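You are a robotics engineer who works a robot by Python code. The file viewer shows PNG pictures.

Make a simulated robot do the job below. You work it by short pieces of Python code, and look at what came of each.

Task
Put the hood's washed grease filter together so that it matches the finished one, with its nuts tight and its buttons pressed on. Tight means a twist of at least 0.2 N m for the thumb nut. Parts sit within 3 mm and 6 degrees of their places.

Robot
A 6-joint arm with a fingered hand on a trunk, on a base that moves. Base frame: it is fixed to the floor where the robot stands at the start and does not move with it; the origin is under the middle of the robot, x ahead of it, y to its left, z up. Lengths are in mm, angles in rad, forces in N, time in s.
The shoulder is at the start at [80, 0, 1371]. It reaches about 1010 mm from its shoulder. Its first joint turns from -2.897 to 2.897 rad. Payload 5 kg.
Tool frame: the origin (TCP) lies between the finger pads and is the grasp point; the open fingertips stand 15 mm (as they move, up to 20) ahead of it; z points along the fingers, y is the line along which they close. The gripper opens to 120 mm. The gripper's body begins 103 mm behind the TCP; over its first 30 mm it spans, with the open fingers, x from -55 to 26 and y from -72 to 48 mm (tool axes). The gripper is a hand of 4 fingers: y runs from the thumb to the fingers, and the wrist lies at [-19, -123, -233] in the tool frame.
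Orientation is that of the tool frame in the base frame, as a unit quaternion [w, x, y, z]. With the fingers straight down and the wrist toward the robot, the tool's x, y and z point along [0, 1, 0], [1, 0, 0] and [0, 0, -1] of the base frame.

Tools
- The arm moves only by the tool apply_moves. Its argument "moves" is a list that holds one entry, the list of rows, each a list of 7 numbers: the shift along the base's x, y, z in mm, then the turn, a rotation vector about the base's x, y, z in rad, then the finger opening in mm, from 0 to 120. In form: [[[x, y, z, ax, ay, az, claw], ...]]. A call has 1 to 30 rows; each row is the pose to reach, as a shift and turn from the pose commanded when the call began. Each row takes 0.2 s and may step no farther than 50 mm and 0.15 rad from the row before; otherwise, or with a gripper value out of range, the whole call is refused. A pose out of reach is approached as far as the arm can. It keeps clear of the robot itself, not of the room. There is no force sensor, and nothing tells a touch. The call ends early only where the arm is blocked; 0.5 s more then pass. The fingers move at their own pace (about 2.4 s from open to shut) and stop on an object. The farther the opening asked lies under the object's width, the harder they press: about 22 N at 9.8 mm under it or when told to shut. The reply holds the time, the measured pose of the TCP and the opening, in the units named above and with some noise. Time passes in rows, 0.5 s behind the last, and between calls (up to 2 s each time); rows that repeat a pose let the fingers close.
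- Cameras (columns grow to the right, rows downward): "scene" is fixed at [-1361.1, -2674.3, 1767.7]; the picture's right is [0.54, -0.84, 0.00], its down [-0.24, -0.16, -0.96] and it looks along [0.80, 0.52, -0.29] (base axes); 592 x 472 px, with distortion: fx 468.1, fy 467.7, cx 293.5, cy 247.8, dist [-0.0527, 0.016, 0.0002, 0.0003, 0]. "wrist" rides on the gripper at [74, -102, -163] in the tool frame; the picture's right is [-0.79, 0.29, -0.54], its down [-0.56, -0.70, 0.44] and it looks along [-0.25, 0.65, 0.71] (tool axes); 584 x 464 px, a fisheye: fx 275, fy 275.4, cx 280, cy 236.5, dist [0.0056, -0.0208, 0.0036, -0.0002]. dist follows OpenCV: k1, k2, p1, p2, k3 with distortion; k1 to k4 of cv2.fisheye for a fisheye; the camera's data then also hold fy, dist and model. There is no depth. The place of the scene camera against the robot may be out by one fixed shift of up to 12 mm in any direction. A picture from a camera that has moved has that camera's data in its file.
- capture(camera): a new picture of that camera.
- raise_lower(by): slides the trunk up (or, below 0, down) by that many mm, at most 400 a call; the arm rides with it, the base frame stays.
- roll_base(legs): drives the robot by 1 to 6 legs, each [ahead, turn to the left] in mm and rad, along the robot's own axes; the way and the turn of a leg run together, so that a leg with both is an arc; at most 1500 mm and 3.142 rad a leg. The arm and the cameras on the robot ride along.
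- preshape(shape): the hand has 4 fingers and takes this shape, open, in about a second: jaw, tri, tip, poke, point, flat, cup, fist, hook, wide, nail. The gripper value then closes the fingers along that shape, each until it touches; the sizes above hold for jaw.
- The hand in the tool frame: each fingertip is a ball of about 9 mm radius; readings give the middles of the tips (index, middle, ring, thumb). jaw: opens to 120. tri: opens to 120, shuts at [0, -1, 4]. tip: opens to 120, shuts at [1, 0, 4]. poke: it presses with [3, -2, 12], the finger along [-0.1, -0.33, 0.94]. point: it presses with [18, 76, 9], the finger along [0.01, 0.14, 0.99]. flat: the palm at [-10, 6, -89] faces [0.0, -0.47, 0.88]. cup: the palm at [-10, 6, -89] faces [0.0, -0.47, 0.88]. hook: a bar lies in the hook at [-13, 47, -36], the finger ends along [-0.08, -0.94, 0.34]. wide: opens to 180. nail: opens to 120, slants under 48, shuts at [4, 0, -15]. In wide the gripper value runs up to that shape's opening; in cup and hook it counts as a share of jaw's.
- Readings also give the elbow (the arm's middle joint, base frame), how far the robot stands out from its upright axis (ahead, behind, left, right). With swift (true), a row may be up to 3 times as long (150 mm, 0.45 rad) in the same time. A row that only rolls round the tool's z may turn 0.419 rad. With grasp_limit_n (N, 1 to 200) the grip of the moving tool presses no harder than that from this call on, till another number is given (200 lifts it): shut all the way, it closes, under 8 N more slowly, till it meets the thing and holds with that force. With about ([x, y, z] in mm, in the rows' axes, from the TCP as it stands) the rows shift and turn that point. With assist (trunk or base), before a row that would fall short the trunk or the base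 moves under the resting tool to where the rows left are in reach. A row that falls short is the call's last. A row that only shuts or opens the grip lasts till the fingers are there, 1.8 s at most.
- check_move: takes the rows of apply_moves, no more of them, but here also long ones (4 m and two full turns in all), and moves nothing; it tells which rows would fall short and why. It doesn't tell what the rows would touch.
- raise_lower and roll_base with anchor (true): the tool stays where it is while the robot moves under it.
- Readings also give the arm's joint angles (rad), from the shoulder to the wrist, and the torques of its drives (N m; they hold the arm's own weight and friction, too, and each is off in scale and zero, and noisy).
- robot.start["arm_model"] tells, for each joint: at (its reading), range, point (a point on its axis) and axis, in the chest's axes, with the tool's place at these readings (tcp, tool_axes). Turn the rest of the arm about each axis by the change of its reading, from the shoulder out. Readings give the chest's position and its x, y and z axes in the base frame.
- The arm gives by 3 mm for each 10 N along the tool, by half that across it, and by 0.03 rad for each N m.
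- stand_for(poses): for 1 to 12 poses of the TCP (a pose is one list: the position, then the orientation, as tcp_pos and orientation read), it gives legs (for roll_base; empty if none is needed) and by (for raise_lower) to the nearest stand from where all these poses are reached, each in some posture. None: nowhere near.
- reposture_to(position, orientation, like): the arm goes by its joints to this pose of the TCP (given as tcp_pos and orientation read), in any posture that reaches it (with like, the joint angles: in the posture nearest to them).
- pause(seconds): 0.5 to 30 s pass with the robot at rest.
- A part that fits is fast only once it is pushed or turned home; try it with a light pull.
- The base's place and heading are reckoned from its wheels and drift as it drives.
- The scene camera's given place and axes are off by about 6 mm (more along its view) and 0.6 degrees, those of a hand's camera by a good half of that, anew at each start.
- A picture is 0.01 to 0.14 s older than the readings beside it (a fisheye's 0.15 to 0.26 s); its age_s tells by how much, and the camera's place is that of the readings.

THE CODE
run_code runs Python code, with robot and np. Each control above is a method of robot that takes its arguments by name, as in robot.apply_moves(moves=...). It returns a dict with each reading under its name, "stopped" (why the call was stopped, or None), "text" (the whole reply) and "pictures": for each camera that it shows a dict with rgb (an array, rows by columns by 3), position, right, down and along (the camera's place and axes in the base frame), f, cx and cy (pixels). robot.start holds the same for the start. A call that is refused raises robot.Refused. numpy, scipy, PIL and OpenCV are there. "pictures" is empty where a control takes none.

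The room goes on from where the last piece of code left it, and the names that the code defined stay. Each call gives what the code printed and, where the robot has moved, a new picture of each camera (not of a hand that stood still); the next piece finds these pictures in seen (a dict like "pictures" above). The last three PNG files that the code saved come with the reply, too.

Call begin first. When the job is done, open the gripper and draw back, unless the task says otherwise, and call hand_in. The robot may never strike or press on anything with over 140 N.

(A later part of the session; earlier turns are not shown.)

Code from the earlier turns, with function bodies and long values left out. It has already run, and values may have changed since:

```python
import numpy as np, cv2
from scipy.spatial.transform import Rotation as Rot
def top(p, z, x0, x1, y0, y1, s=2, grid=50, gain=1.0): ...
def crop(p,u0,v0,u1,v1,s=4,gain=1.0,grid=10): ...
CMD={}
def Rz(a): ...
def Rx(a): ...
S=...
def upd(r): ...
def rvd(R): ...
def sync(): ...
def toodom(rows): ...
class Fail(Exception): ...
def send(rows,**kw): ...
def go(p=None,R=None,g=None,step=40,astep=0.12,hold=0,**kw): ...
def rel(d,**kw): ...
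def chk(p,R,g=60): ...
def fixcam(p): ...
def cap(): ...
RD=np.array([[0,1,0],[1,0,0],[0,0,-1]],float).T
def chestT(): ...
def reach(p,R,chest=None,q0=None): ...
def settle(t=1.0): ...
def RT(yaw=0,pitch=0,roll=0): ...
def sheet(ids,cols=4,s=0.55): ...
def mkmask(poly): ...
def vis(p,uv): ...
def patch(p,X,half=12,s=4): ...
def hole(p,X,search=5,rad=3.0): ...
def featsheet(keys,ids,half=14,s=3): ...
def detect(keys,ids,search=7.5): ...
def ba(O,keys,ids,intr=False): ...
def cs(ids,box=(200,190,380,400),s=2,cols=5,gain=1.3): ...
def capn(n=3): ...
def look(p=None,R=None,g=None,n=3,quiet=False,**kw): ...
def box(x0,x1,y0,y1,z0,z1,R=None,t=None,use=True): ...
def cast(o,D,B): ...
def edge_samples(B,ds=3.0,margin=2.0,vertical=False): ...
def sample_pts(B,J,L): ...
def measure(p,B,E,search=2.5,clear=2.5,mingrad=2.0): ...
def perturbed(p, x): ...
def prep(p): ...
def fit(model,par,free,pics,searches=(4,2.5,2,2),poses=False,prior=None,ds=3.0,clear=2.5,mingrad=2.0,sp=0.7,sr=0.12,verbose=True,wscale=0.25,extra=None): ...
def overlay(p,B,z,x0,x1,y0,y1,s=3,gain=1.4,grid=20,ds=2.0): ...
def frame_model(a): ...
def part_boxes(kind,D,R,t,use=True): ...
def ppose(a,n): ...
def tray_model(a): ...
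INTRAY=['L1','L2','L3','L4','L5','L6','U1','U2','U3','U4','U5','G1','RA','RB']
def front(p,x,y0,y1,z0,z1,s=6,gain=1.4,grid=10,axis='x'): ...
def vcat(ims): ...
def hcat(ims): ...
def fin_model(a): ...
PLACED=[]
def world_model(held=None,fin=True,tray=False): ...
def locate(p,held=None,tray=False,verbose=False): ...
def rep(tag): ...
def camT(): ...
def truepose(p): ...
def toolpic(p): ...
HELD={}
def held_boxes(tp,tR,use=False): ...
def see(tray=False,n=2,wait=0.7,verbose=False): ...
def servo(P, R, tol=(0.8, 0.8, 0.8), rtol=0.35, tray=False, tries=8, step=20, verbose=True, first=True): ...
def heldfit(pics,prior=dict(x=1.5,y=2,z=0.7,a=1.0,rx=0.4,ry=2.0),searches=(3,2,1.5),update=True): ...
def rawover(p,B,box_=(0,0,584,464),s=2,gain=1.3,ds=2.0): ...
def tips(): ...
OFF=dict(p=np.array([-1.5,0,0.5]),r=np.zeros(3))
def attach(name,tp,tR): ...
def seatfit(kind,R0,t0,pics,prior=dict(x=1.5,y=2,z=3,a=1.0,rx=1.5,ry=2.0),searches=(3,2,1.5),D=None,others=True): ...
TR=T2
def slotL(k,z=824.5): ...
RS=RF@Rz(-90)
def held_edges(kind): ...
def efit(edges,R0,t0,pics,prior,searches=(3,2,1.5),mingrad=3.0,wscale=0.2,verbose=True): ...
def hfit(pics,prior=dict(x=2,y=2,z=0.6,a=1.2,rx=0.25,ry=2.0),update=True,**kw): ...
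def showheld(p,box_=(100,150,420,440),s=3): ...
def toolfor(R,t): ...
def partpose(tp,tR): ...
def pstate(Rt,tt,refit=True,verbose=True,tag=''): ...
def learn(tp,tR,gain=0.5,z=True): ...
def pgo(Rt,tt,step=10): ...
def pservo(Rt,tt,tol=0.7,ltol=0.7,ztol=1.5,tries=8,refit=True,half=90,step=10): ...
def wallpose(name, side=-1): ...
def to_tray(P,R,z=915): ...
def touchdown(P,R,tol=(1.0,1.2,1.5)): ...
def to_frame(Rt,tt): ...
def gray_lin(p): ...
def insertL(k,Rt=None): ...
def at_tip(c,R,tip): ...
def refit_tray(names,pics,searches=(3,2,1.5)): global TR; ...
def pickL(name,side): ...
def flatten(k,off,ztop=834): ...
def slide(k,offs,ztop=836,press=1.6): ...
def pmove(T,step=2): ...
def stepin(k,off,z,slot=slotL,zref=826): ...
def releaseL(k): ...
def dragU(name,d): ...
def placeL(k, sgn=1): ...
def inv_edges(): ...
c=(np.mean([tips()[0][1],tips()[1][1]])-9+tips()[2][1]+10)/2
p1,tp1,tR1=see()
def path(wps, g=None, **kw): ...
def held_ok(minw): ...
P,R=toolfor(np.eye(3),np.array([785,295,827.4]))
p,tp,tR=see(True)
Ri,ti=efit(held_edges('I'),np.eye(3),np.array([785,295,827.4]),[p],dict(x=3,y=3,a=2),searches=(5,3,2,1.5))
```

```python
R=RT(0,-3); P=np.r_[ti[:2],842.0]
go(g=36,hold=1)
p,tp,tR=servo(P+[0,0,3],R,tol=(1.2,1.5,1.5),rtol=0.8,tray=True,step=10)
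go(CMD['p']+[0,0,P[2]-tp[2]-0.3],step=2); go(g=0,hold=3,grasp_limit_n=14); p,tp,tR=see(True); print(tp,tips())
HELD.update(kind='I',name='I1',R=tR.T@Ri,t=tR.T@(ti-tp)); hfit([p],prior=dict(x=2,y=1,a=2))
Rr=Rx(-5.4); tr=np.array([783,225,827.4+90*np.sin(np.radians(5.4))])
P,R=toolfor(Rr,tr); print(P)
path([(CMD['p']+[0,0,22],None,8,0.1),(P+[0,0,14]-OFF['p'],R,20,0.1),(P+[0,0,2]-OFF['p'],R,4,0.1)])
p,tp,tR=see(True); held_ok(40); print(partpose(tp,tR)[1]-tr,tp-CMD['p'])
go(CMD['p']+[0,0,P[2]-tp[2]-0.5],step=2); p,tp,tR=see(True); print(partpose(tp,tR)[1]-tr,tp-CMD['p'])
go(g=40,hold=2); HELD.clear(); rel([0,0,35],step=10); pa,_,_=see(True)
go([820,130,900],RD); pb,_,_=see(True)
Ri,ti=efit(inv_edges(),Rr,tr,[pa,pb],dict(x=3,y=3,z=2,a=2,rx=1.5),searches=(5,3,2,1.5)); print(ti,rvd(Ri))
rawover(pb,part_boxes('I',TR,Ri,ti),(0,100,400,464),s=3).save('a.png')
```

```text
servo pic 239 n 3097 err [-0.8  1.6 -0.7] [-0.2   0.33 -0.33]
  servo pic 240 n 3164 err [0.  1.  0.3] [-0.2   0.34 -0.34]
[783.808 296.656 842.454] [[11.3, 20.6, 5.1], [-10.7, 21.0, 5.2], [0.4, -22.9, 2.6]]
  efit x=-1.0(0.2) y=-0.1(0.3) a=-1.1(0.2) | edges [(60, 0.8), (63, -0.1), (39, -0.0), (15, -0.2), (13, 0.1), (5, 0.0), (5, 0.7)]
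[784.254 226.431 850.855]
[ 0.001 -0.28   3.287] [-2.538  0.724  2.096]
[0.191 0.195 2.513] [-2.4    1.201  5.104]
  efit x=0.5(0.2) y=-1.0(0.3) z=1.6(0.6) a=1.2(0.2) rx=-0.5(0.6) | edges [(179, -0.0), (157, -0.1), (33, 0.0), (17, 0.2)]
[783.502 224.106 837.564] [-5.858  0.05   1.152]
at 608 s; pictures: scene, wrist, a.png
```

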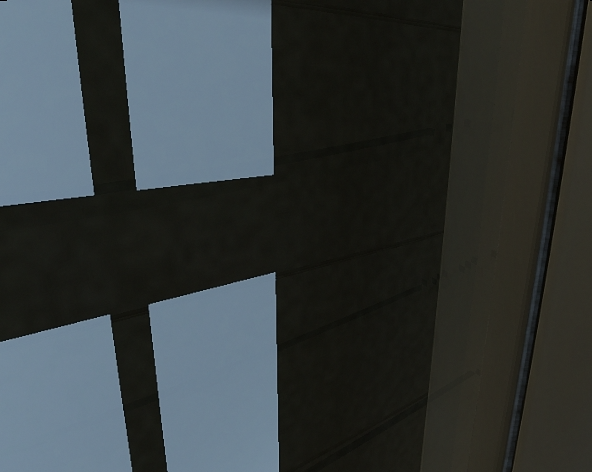

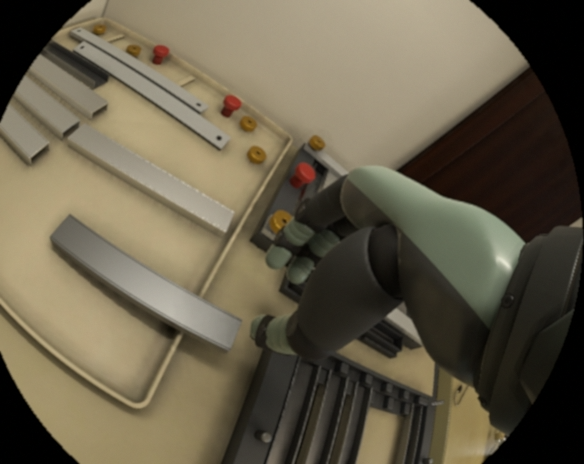

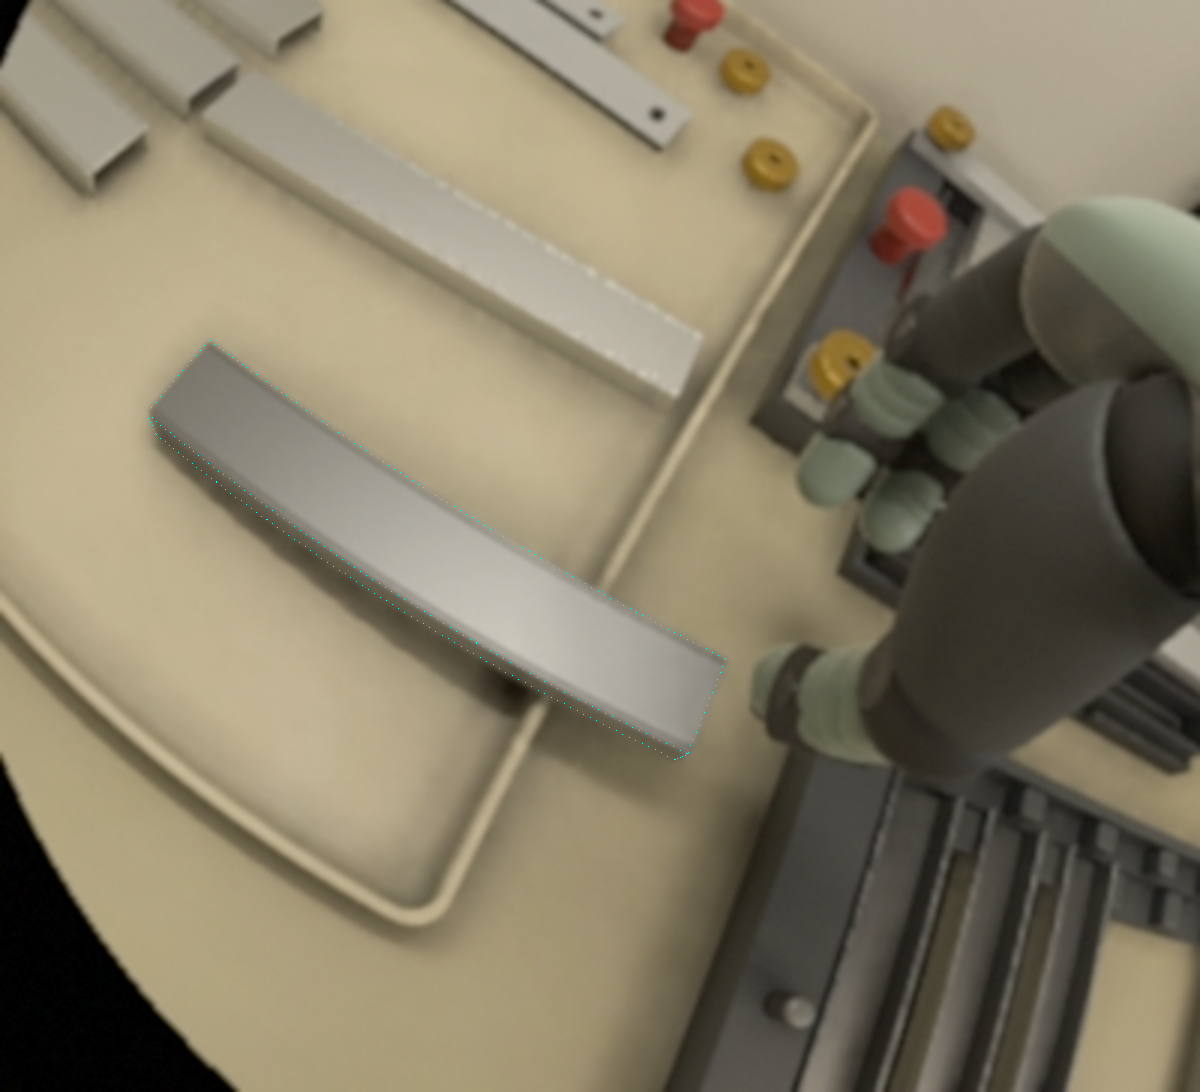

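```python
PIN=np.array([0.4,-0.5,4.0]); YAWF=Rz(1.15)
def handR(lam): return YAWF@Rx(-lam)@RT(0,-3)
G0=ti+Ri@np.array([0,-76,6.0]); B0=ti+Ri@np.array([0,90,0]); print(G0,B0)
def arcG(th,B):
    t=np.radians(th); u=YAWF@np.array([0,-np.cos(t),np.sin(t)]); n=YAWF@np.array([0,np.sin(t),np.cos(t)])
    return B+166*u+(6*n if th<=90 else -6*n)
def tcpfor(G,R): return G-R@PIN
q0=None
for th,lam,B in [(5.9,-35,B0),(45,4,B0),(80,39,B0+[0,0,5]),(100,59,B0+[0,-50,8]),(112,71,B0+[0,-110,6]),(135,60,B0+[0,-110,0]),(160,45,B0+[0,-110,0]),(177,35,B0+[0,-110,0])]:
    R=handR(lam); P=tcpfor(arcG(th,B),R); r=reach(P,R,q0=q0); q0=r['q']; print(th,lam,P.round(0),r,'cam',(P+R@camT()[1]).round(0))
```

```text
[785.03  149.131 851.288] [781.692 313.618 828.379]
5.9 -35 [785. 147. 854.] {'q': array([ 0.65,  0.18,  0.  ,  1.47,  0.85, -1.38, -0.48]), 'err': 0.0, 'margin': 0.63, 'elbow': array([ 378.,  201., 1041.]), 'wrist': array([ 653.,   -2., 1029.])} cam [ 672.  113. 1028.]
45 4 [784. 200. 954.] {'q': array([ 0.21,  0.06,  0.  ,  2.08,  0.09, -1.45, -0.22]), 'err': 0.0, 'margin': 0.48, 'elbow': array([ 348.,  255., 1030.]), 'wrist': array([ 649.,  194., 1181.])} cam [ 668.  283. 1108.]
80 39 [ 782.  293. 1001.] {'q': array([-0.38,  0.11,  0.  ,  2.05, -0.76, -1.55, -0.11]), 'err': 0.0, 'margin': 0.46, 'elbow': array([ 364.,  299., 1034.]), 'wrist': array([ 645.,  417., 1189.])} cam [ 665.  449. 1079.]
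100 59 [ 781.  290. 1003.] {'q': array([-0.51,  0.11,  0.  ,  1.88, -1.09, -1.5 , -0.12]), 'err': 0.0, 'margin': 0.5, 'elbow': array([ 360.,  308., 1034.]), 'wrist': array([ 643.,  471., 1137.])} cam [ 664.  463. 1022.]
112 71 [781. 264. 992.] {'q': array([-0.5 ,  0.08,  0.  ,  1.76, -1.26, -1.43, -0.1 ]), 'err': 0.0, 'margin': 0.58, 'elbow': array([ 348.,  301., 1031.]), 'wrist': array([ 642.,  469., 1084.])} cam [663. 437. 974.]
135 60 [780. 320. 952.] {'q': array([-0.57,  0.12,  0.  ,  1.71, -1.14, -1.49,  0.04]), 'err': 0.0, 'margin': 0.52, 'elbow': array([ 360.,  315., 1035.]), 'wrist': array([ 641.,  504., 1082.])} cam [662. 493. 968.]
160 45 [779. 360. 894.] {'q': array([-0.57,  0.11,  0.  ,  1.67, -0.94, -1.44,  0.23]), 'err': 0.0, 'margin': 0.57, 'elbow': array([ 358.,  314., 1034.]), 'wrist': array([ 641.,  504., 1068.])} cam [661. 523. 954.]
177 35 [779. 371. 847.] {'q': array([-0.53,  0.08,  0.  ,  1.64, -0.81, -1.33,  0.34]), 'err': 0.0, 'margin': 0.68, 'elbow': array([ 349.,  304., 1032.]), 'wrist': array([ 641.,  482., 1043.])} cam [661. 521. 935.]
at 608 s; pictures: none, as the robot has not moved
```

```python
go([785,150,920],RD); r=upd(robot.preshape(shape='tip')); CMD['g']=S['finger_gap']; go(g=42,hold=1); print(tips())
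R=handR(-35); P=tcpfor(G0,R)
go(P+[0,0,50],R)
p,tp,tR=servo(P+[0,0,22],R,tol=(1.5,2,2),rtol=0.8,tray=True,step=15)
p,tp,tR=servo(P,R,tol=(1.0,1.2,0.7),rtol=0.8,tray=True,step=8)
go(g=0,hold=3,grasp_limit_n=14); p,tp,tR=see(True); print(tp-P,S['finger_gap'],S['fingertips'])
for i in (0,3): print('tip in part',Ri.T@(tp+tR@np.array(S['fingertips'][i])-ti))
HELD.update(kind='I',name='I1',R=tR.T@Ri,t=tR.T@(ti-tp))
showheld(p,(20,100,380,420),s=3).save('a.png')
```

```text
[[0.7, 29.8, 4.5], [-10.9, -4.3, -56.6], [0.3, -30.4, 3.5]]
  servo pic 246 n 3952 err [0.5 0.1 0.5] [-0.27  0.22  0.31]
  servo pic 247 n 3516 err [-0.3 -0.1  0.9] [-0.21 -0.46  0.18]
  servo pic 248 n 3494 err [-0.3  0.1  0.5] [-0.26 -0.23  0.28]
[-0.896 -0.035  0.494] 28.0 [[1.6, 20.6, 4.6], [-11.6, -3.2, -68.7], [-32.7, -5.0, -78.3], [0.5, -22.2, 2.8]]
tip in part [ 20.195 -75.447   7.699]
tip in part [-22.637 -76.074   6.562]
at 621 s; pictures: scene, wrist, a.png
```

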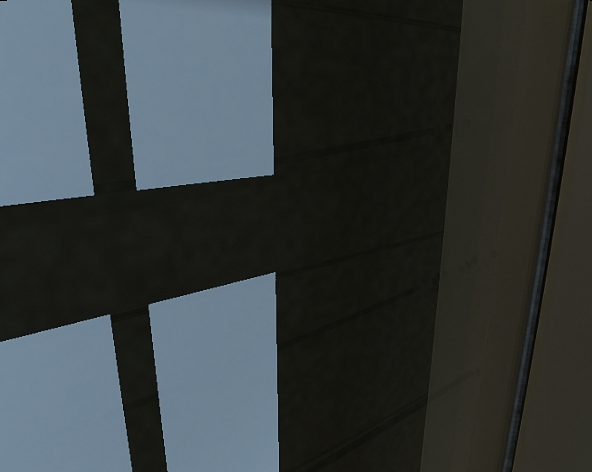

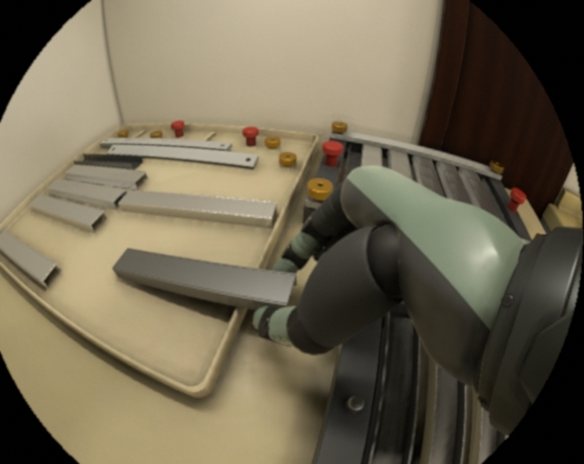

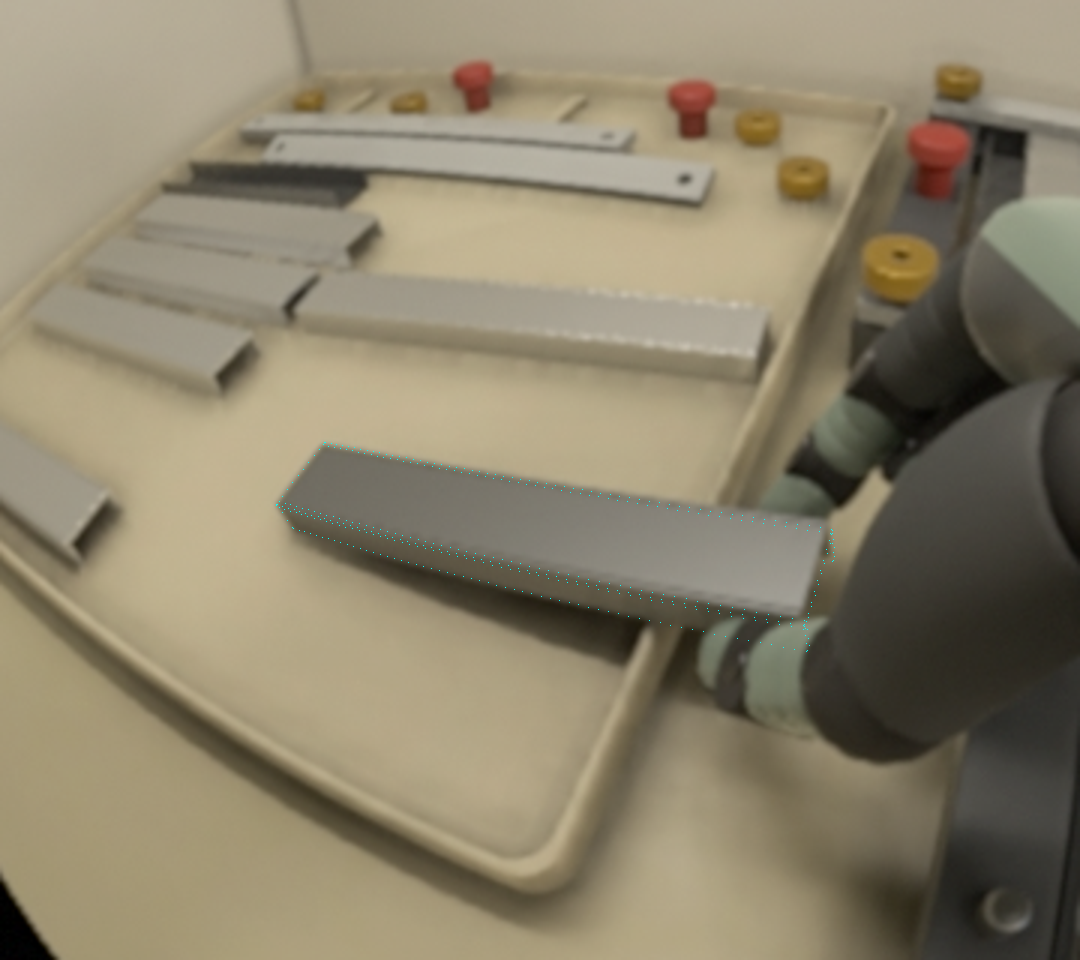

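```python
def wp(th,lam,B):
    R=handR(lam); return (tcpfor(arcG(th,B),R)-OFF['p'],R,30,0.14)
path([wp(th,-35+th-5.9,B0+[0,0,max(0,(th-40)/8)]) for th in (12,19,26,33,40,47,54,61,68,75,82)]+[wp(90,49,B0+[0,-20,7]),wp(100,59,B0+[0,-60,8]),wp(112,71,B0+[0,-110,7])])
held_ok(36); settle(0.5); p=capn(2); prep(p); print(S['fingertips'])
showheld(p,(20,100,380,420),s=3).save('a.png')
```

```text
LOST THE PART [[1.6, 20.6, 4.6], [-11.2, -2.1, -69.6], [1.4, -22.9, 3.4]]
Traceback (most recent call last):
  File "code79", line 5, in <module>
    held_ok(36); settle(0.5); p=capn(2); prep(p); print(S['fingertips'])
    ~~~~~~~^^^^
  File "code75", line 15, in held_ok
    if w<minw: print('LOST THE PART',t); raise Fail()
                                         ^^^^^^^^^^^^
Fail
at 625 s; pictures: scene, wrist
```

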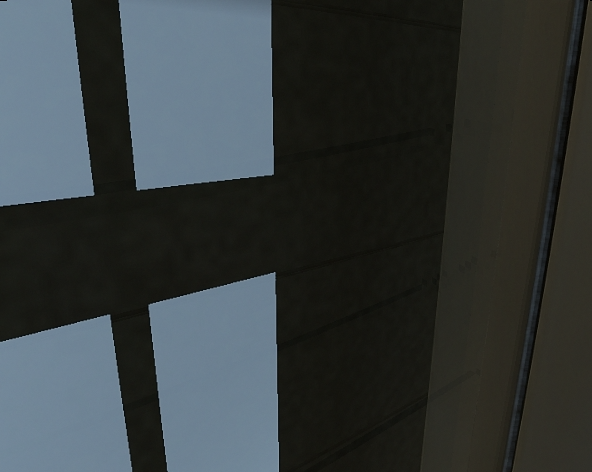

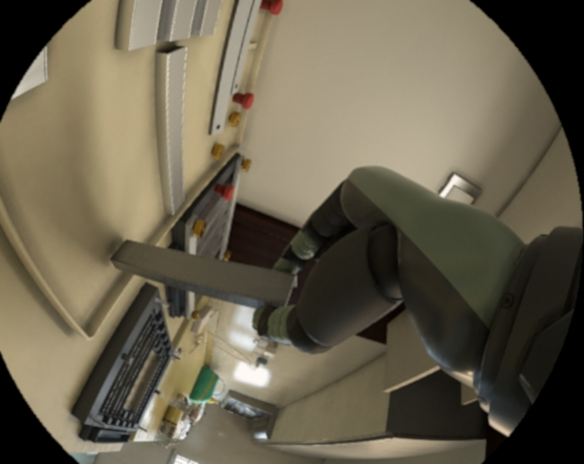

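```python
def held_ok(minw):
    t=tips(); w=t[0][1]-t[2][1]
    if w<minw: print('LOST THE PART',t); raise Fail()
B1=B0+[0,-110,-1]
path([wp(th,71-(th-112)*36/66,B1+[0,(th-112)*0.3,0]) for th in (114,118,123,129,136,143,150)])
held_ok(36); settle(0.5); p=capn(2); print(S['fingertips'])
```

```text
[[0.5, 18.9, 4.8], [-11.2, -2.1, -69.6], [-32.7, -5.0, -78.3], [1.3, -21.4, 3.1]]
at 627 s; pictures: scene, wrist
```

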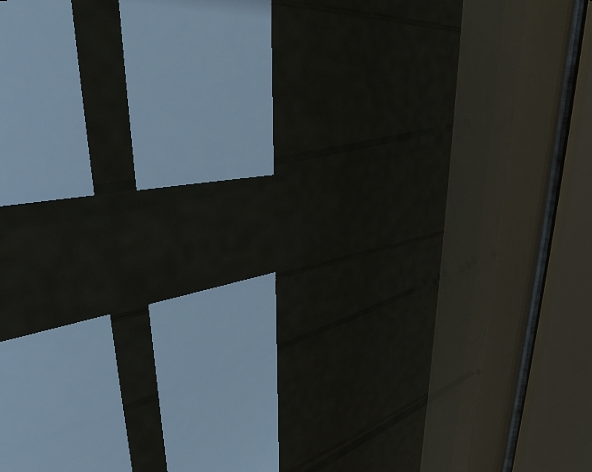

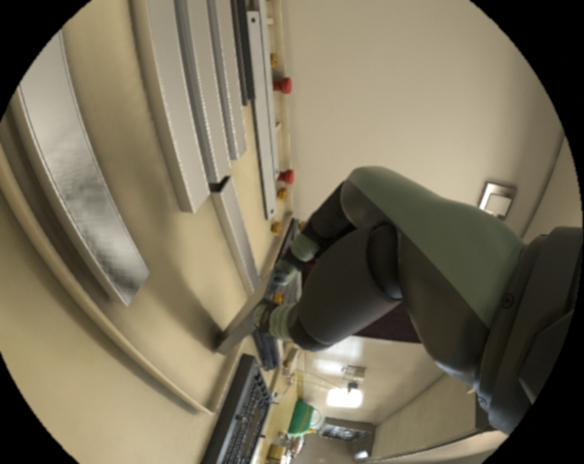

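```python
path([wp(th,71-(th-112)*36/66,B1+[0,11.4,0]) for th in (156,162,168,172,175,177.3)])
held_ok(30); settle(0.3); p=capn(1); prep(p); print(S['fingertips'],truepose(p)[0],CMD['p'])
go(g=40,hold=2); HELD.clear(); rel([0,0,15],step=5); rel([0,0,45],step=15)
go([870,240,900],RD); r=upd(robot.preshape(shape='tri')); CMD['g']=S['finger_gap']; go(g=36,hold=1)
pa,_,_=see(True)
top(pa,835,700,1000,170,640,s=3,grid=20).save('a.png')
```

```text
Traceback (most recent call last):
  File "code81", line 3, in <module>
    held_ok(30); settle(0.3); p=capn(1); prep(p); print(S['fingertips'],truepose(p)[0],CMD['p'])
                 ~~~~~~^^^^^
  File "code15", line 2, in settle
    def settle(t=1.0): upd(robot.pause(seconds=t))
                           ~~~~~~~~~~~^^^^^^^^^^^
Refused: 0.3 is not a number from 0.5 to 30
at 629 s; pictures: scene, wrist
```

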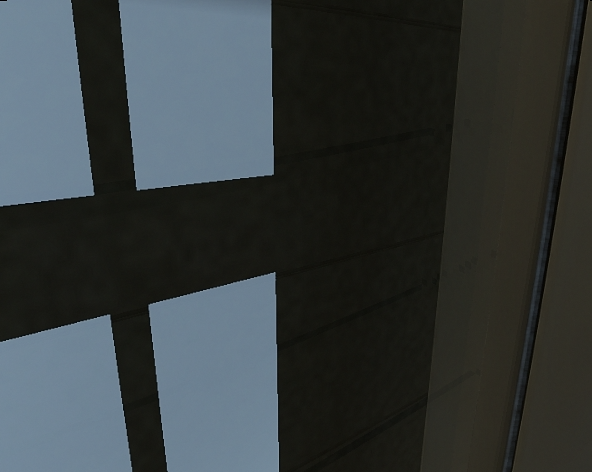

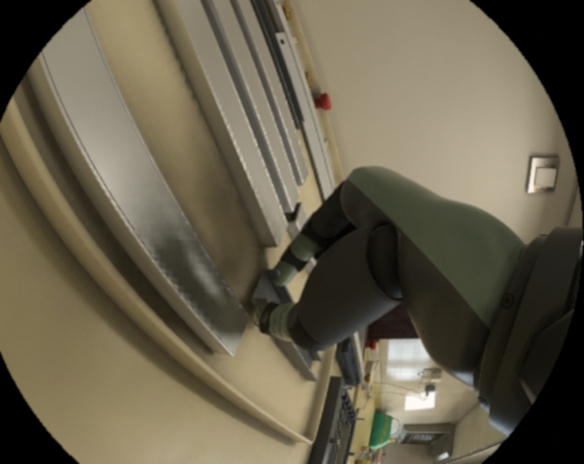

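```python
go(g=38,hold=2); HELD.clear(); rel([0,0,15],step=5); rel([0,0,45],step=15)
go([870,240,900],RD); r=upd(robot.preshape(shape='tri')); CMD['g']=S['finger_gap']; go(g=36,hold=1)
pa,_,_=see(True)
top(pa,835,700,1000,170,640,s=3,grid=20).save('a.png')
```

```text
at 640 s; pictures: scene, wrist, a.png
```

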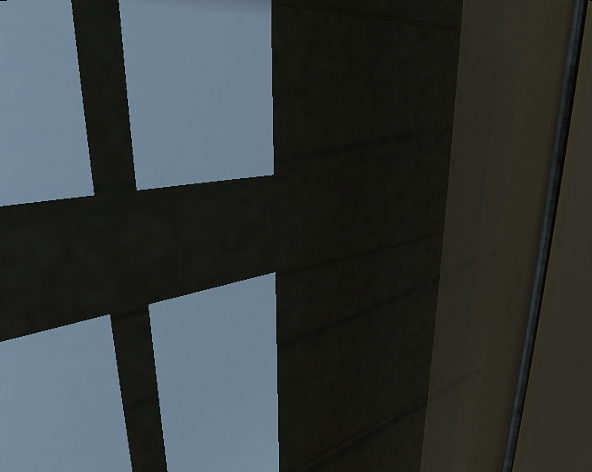

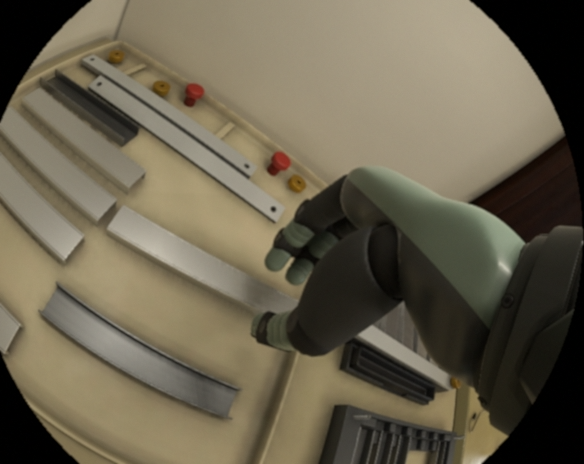

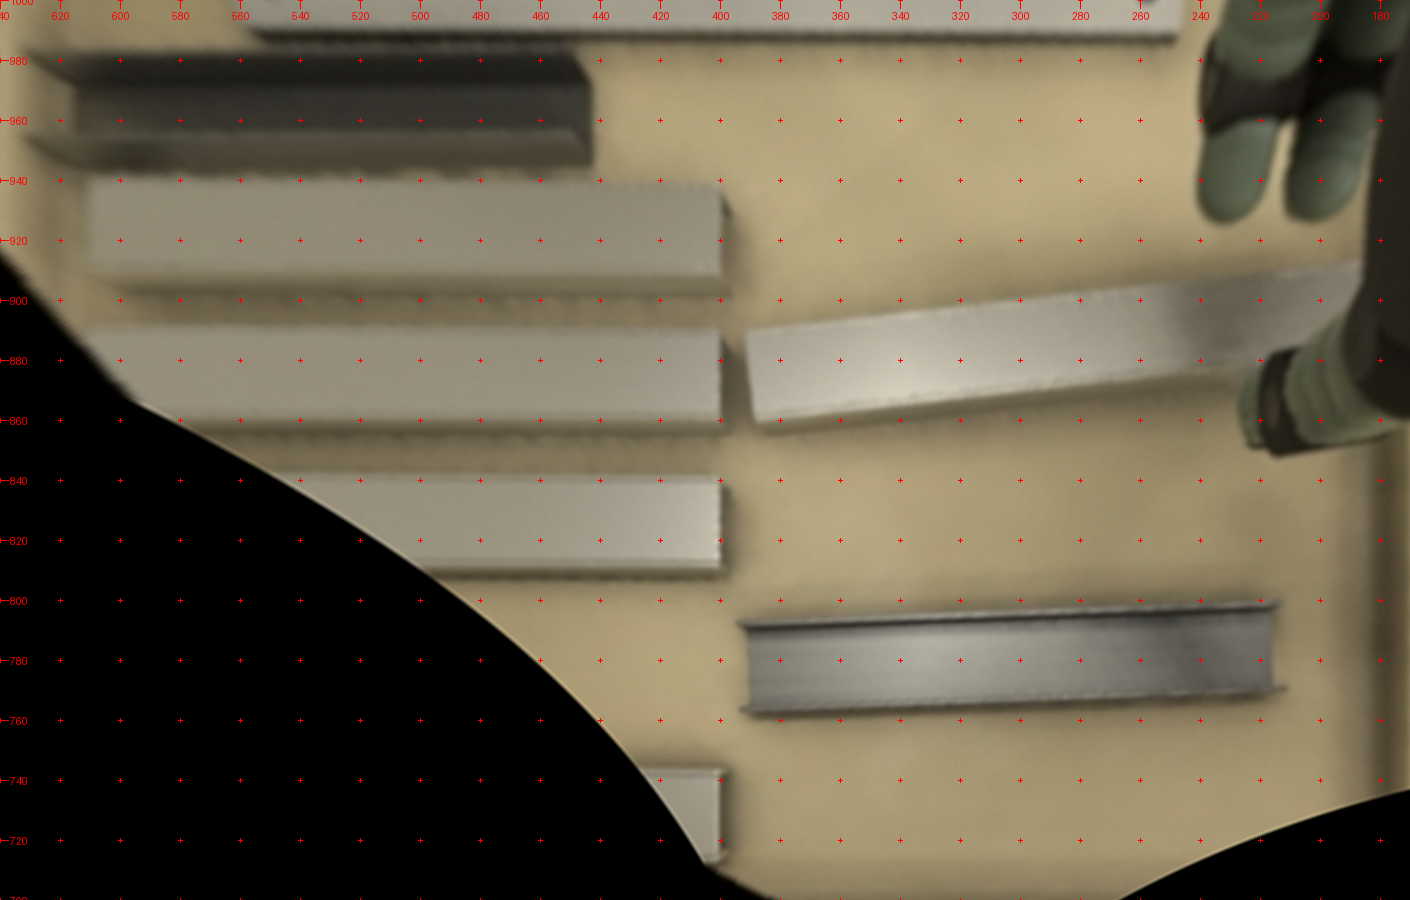

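```python
TR.update(L1x=781,L1y=303,L1a=2.3); INTRAY.append('L1')
def pickO(name,gopen=37,z=841.6):
    kind=name[0]; go(g=gopen,hold=1)
    def pp():
        R=RT(TR[name+'a'],-3); return np.array([TR[name+'x'],TR[name+'y'],z])+Rz(TR[name+'a'])@np.array([0.3,0,0]),R
    P,R=pp(); print(reach(P,R)); to_tray(P,R,z=900)
    p,tp,tR=servo(P+[0,0,18],R,tol=(1.5,1.5,2),rtol=0.8,tray=True)
    Rq,tq=efit(held_edges(kind),*ppose(TR,name),[p],dict(x=2,y=2,a=1.5))
    TR[name+'x'],TR[name+'y'],TR[name+'a']=tq[0],tq[1],rvd(Rq)[2]; P,R=pp()
    p,tp,tR=servo(P+[0,0,3],R,tol=(1.2,1.2,1.5),rtol=0.7,tray=True,step=8)
    go(CMD['p']+[0,0,P[2]-tp[2]-0.3],step=2); go(g=0,hold=3,grasp_limit_n=14); p,tp,tR=see(True); print('  closed',(tp-P).round(1),(tp-CMD['p']).round(1),S['finger_gap'],tips())
    held_ok(38); attach(name,tp,tR); hfit([p],prior=dict(x=2.5,y=1.5,a=2))
    print('  tips in part',[(HELD['R'].T@(np.array(t)-HELD['t'])).round(1) for t in tips()])
    return p
def carry(Rt,tt,z=893):
    P,R=toolfor(Rt,tt)
    path([(CMD['p']+[0,0,10],None,5,0.1),(CMD['p']*[1,1,0]+[0,0,z],None,20,0.1),([775,130,z],Rz(45)@R,40,0.13),([P[0],P[1],z],R,40,0.13),(P-OFF['p'],Rot.from_rotvec(-OFF['r']).as_matrix()@R,15,0.1)])
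    held_ok(38)
p=pickO('L1')
T=lambda z,off=-3.5: slotL(1,z)+RS@np.array([off,0,0])
carry(RS,T(856)); q1,_,_=see(); hfit([q1],searches=(4,3,2,1.5))
p,tp,tR,ok=pservo(RS,T(850),tol=1.5,ltol=0.7,tries=4); held_ok(38)
showheld(p,(120,170,400,420),s=4).save('a.png')
```

```text
{'q': array([-0.02, -0.05,  0.  ,  1.85,  0.01, -1.11, -0.01]), 'err': 0.0, 'margin': 0.71, 'elbow': array([ 308.,  268., 1026.]), 'wrist': array([ 647.,  278., 1068.])}
  servo pic 252 n 3700 err [-0.5  1.2  0.5] [ 0.1   0.31 -0.23]
  efit x=-0.0(0.3) y=-0.1(0.6) a=0.0(0.2) | edges [(64, 0.2), (58, -0.6), (69, -0.1), (10, 0.8), (5, -0.3), (5, 0.8), (4, -0.3), (2, 0.0)]
  servo pic 253 n 3439 err [ 0.2 -0.8 -0.5] [ 0.09  0.28 -0.28]
  closed [-0.  -0.7  0.7] [-2.9  1.1  2.8] 24.3 [[11.3, 20.5, 4.6], [-10.8, 20.1, 5.2], [-0.2, -24.0, 2.9]]
  efit x=-2.1(0.3) y=0.3(0.5) a=-0.9(0.3) | edges [(59, 0.5), (62, -0.6), (45, 0.0), (11, 0.3), (5, -0.6), (5, 0.6), (4, -0.6), (7, 0.8)]
  tips in part [array([23. , 10.5, 11.4]), array([ 22.8, -11.6,  10.7]), array([-21.4,  -1.4,  10.9])]
  efit x=-0.0(0.5) y=-0.5(0.6) z=0.0(0.5) a=0.6(0.3) rx=-0.0(0.2) ry=0.9(1.3) | edges [(39, 0.0), (62, -0.2), (45, 0.3), (9, -0.0), (3, 0.2), (4, 0.0), (3, -0.2), (7, -0.2)]
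   pic 256 n 612 z 849.4 err(across,along,up) [ 0.9  1.9 -0.6] rot [0.31 0.6  0.25] true-cmd [-1.   0.3  1.4] inhand [0.1 0.  0. ]
   pic 257 n 631 z 849.6 err(across,along,up) [ 0.7  0.4 -0.4] rot [0.4  0.17 0.59] true-cmd [-1.6 -0.5  1.2] inhand [-0.5 -0.   0.7]
   pic 258 n 606 z 849.4 err(across,along,up) [ 0.6  0.4 -0.6] rot [0.38 0.1  0.13] true-cmd [-1.4 -0.6  0.9] inhand [-0.1 -0.   0.1]
at 657 s; pictures: scene, wrist, a.png
```

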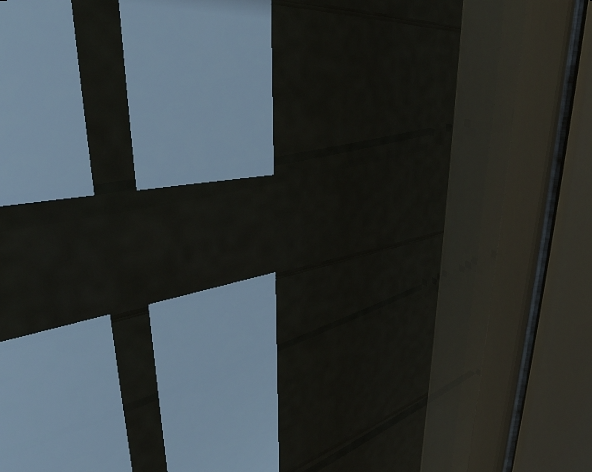

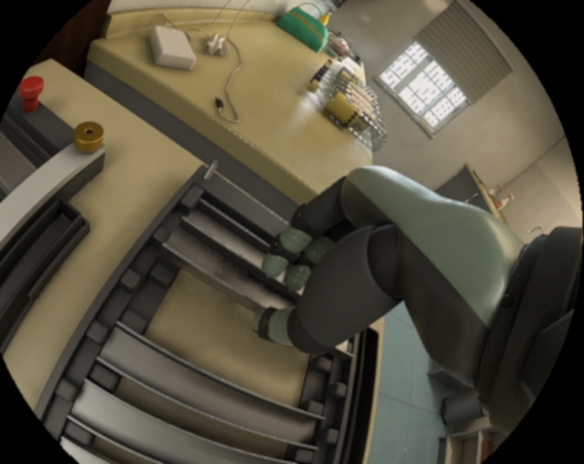

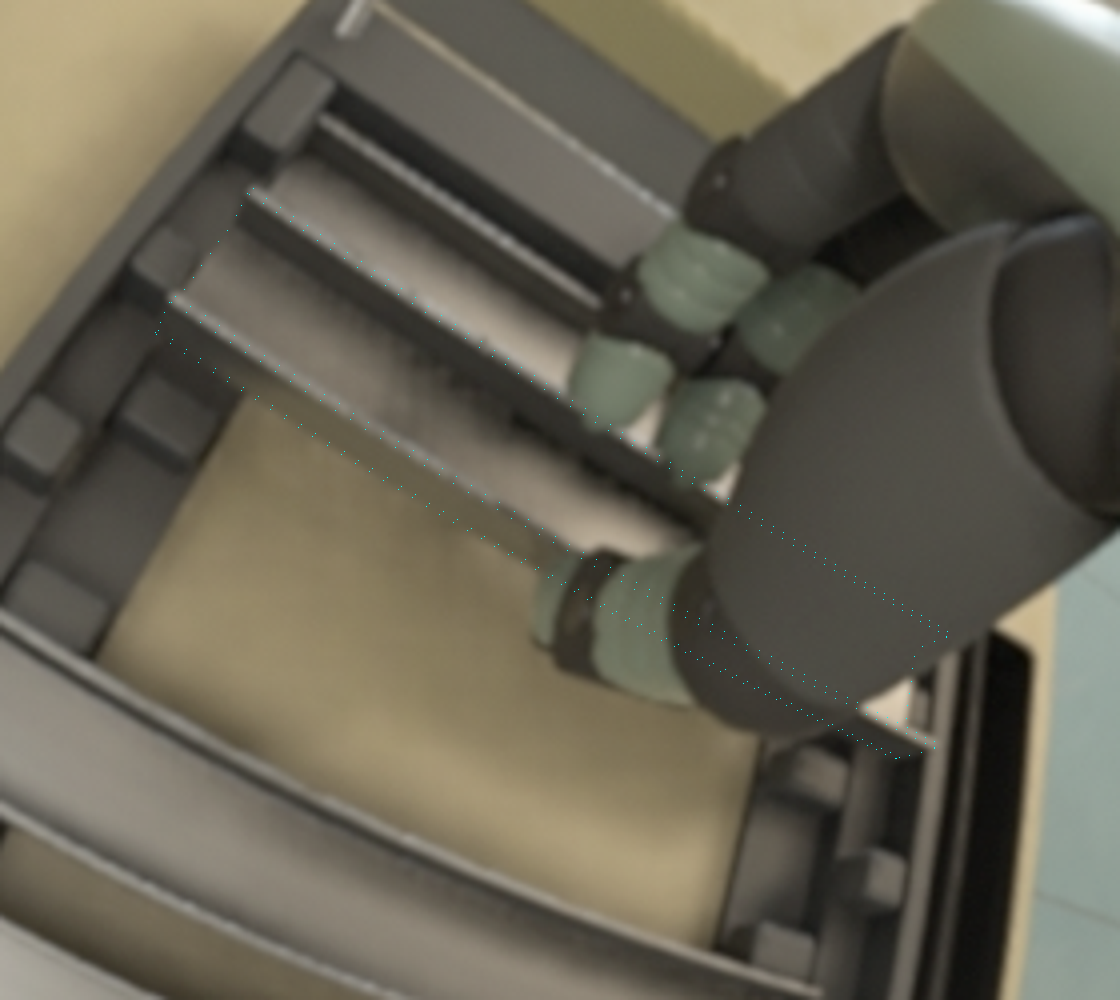

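```python
pgo(RS,T(841.5),step=4); p,tp,tR,e,er=pstate(RS,T(841.5)); held_ok(38)
p,e,er=stepin(1,-3.5,834.7,zref=836)
for off in (-1.5,-0.2,0.8):
    p,e,er=stepin(1,off,834.2,zref=836)
    if e[2]<-1.0: break
a0=er[2]
p,e,er=stepin(1,0.3,832,zref=836); print(tips())
crop(p,120,170,400,420,s=4,gain=1.6,grid=0).save('b.png')
```

```text
pic 259 n 609 z 841.4 err(across,along,up) [ 0.9 -0.8 -0.1] rot [-0.14  0.09 -1.12] true-cmd [-2.4 -0.4  1.1] inhand [ 0.8  0.  -1. ]
   pic 260 n 625 z 834.7 err(across,along,up) [-4.  -0.9 -1.3] rot [-0.17  0.08 -1.25] true-cmd [-2.4 -0.1  1.1] inhand [-0.4 -0.1 -0.1]
      18.33 [7.98, -1.1, 0.46]
   pic 261 n 606 z 834.0 err(across,along,up) [-1.5 -1.1 -2. ] rot [-0.14  0.06 -0.4 ] true-cmd [-2.6 -0.8  1. ] inhand [-0.6 -0.1  0.8]
      17.62 [8.03, -1.06, 0.41]
   pic 262 n 618 z 832.1 err(across,along,up) [-0.6 -0.4 -3.9] rot [-0.15  0.09 -0.  ] true-cmd [-1.9  0.2  1.2] inhand [-0.5 -0.   0.3]
      17.66 [7.81, -1.38, 0.61]
[[10.9, 19.6, 3.6], [-11.8, 20.0, 3.8], [-1.0, -24.9, 4.0]]
at 664 s; pictures: scene, wrist, b.png
```

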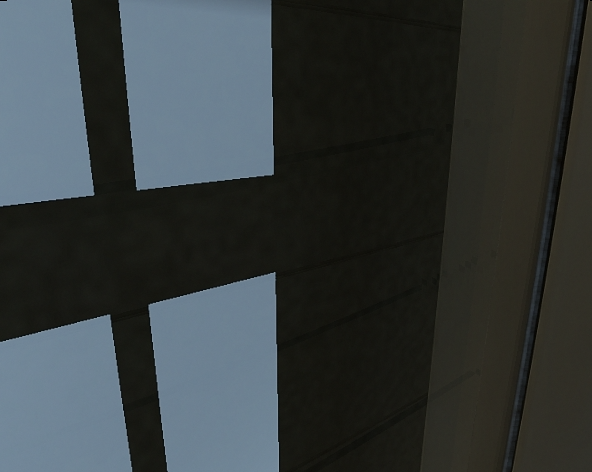

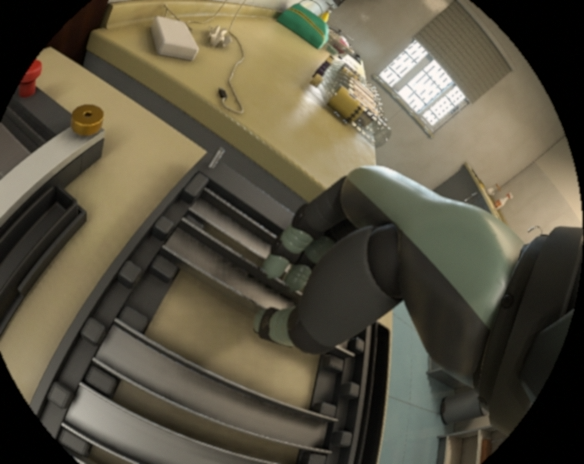

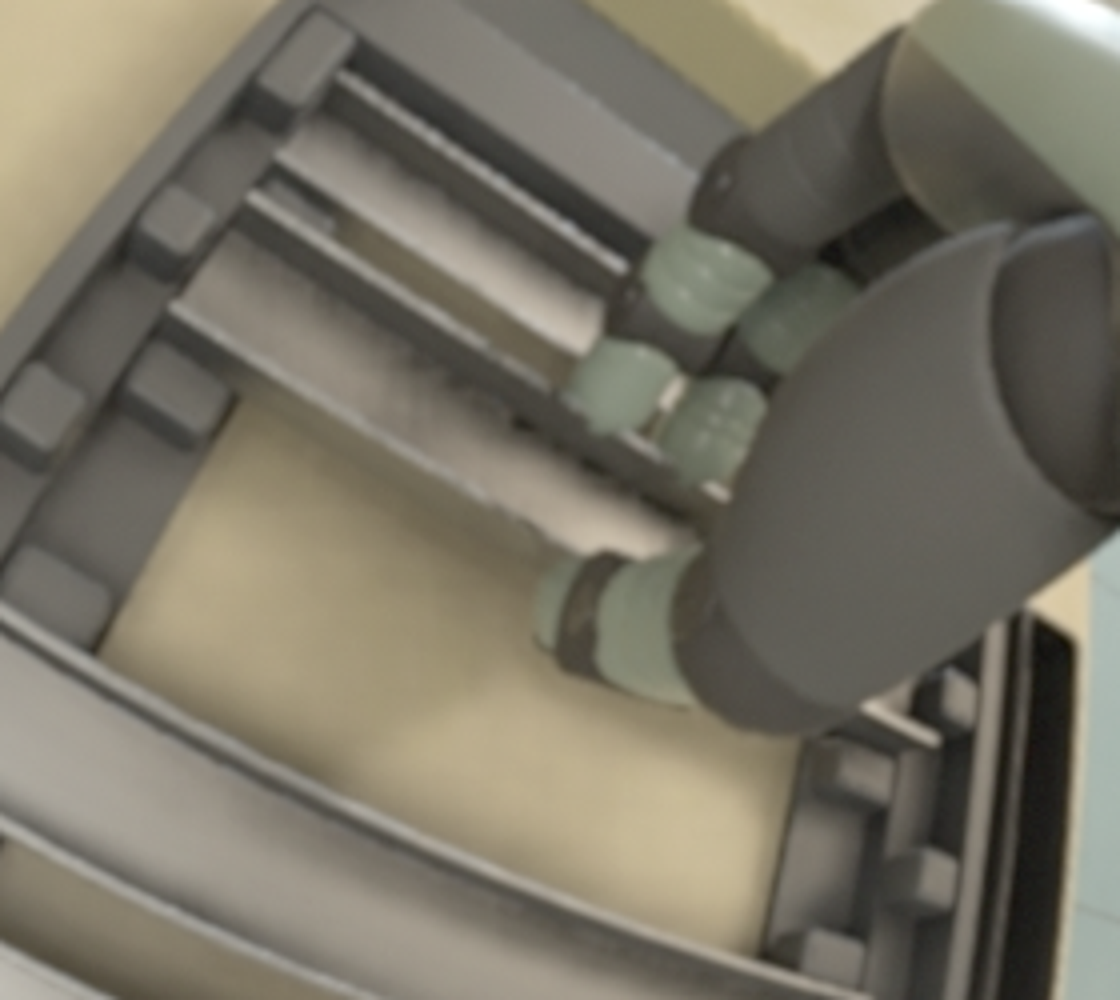

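```python
go(g=31.5,hold=2); HELD.clear(); pa,_,_=see(); print(tips())
rel([0,0,12],step=4); rel([0,0,30],step=20); pb,_,_=see()
PLACED.append(('L',RS,slotL(1,826)))
for k in (0,1,3): efit(held_edges('L'),RS,slotL(k,826),[pb],dict(x=1,y=1,a=1))
crop(pb,60,170,400,440,s=3,gain=1.6,grid=0).save('b.png')
```

```text
[[10.7, 22.8, 4.1], [-11.0, 24.0, 3.4], [-1.4, -28.1, 3.8]]
  efit x=0.4(0.6) y=0.4(0.6) a=0.0(0.6) | edges [None, (70, -0.6), (56, 0.4), (11, 0.2), (5, 0.7), None, (4, 1.0), None]
  efit x=-0.4(0.3) y=-0.1(0.7) a=-0.1(0.3) | edges [(86, 0.2), (79, -0.4), (62, 0.3), (11, -0.9), (4, 1.1), (4, 1.0), (4, 1.1), (3, -0.0)]
  efit x=0.4(0.2) y=0.3(0.4) a=0.0(0.2) | edges [None, (117, -0.3), (117, 0.2), (11, -0.0), (5, -0.6), (5, 0.3), (4, -0.7), (13, 0.6)]
at 669 s; pictures: scene, wrist, b.png
```

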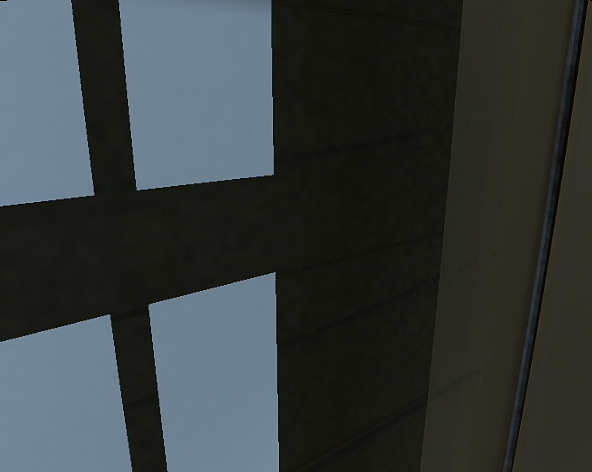

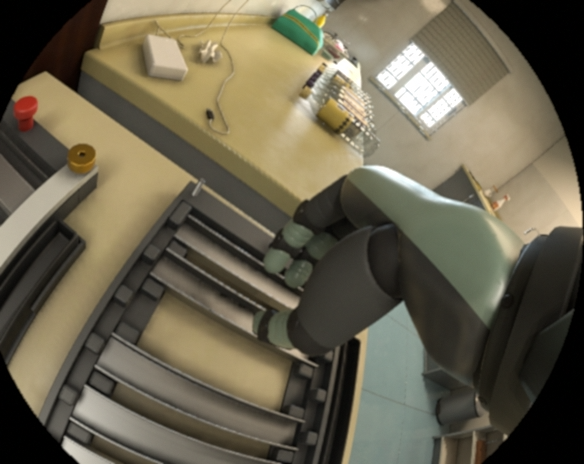

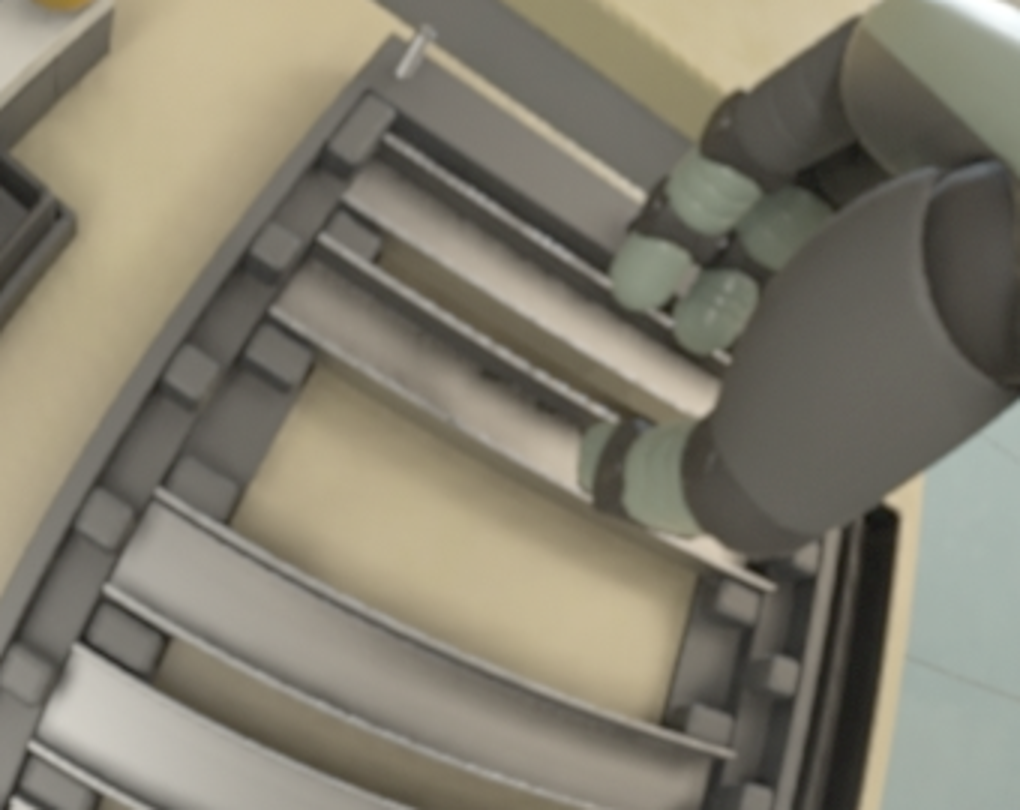

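```python
R=RT(0); to_tray(np.array([930,450,900]),R,z=910)
r=upd(robot.preshape(shape='poke')); CMD['g']=S['finger_gap']; print(S['finger_gap'],S['fingertips'])
go(hold=1); print(S['finger_gap'],S['fingertips'])
IX=np.array(S['fingertips'][0])
P=np.array([964,485,838.8])-R@IX; print(reach(P,R))
p,tp,tR=servo(P+[0,0,20],R,tol=(1.2,2,2),rtol=1,tray=True)
Rq,tq=efit(held_edges('L'),*ppose(TR,'L6'),[p],dict(x=2,y=2,a=1.5)); print(tq)
```

```text
0.0 [[3.3, 8.3, 6.1], [-12.2, -3.9, -52.7], [-32.6, -7.9, -58.7], [12.5, 0.3, -45.7]]
0.0 [[4.7, 0.6, 3.7], [-12.1, -4.1, -56.7], [-32.6, -8.2, -64.3], [7.3, -3.4, -48.5]]
{'q': array([-0.32,  0.55,  0.  ,  1.05, -0.24, -0.99,  0.41]), 'err': 0.0, 'margin': 1.01, 'elbow': array([ 519.,  348., 1106.]), 'wrist': array([ 840.,  461., 1076.])}
  servo pic 265 n 2666 err [-1.3  1.7 -0.1] [-0.05  0.61  0.11]
  servo pic 266 n 2587 err [ 0.4  0.4 -0.3] [0.01 0.14 0.09]
  efit x=1.2(0.3) y=-0.5(0.6) a=0.7(0.3) | edges [(48, 0.0), (78, -0.4), (92, 0.1), (11, -0.2), (5, 0.9), None, (4, 1.0), None]
[964.885 535.667 827.4  ]
at 679 s; pictures: scene, wrist
```

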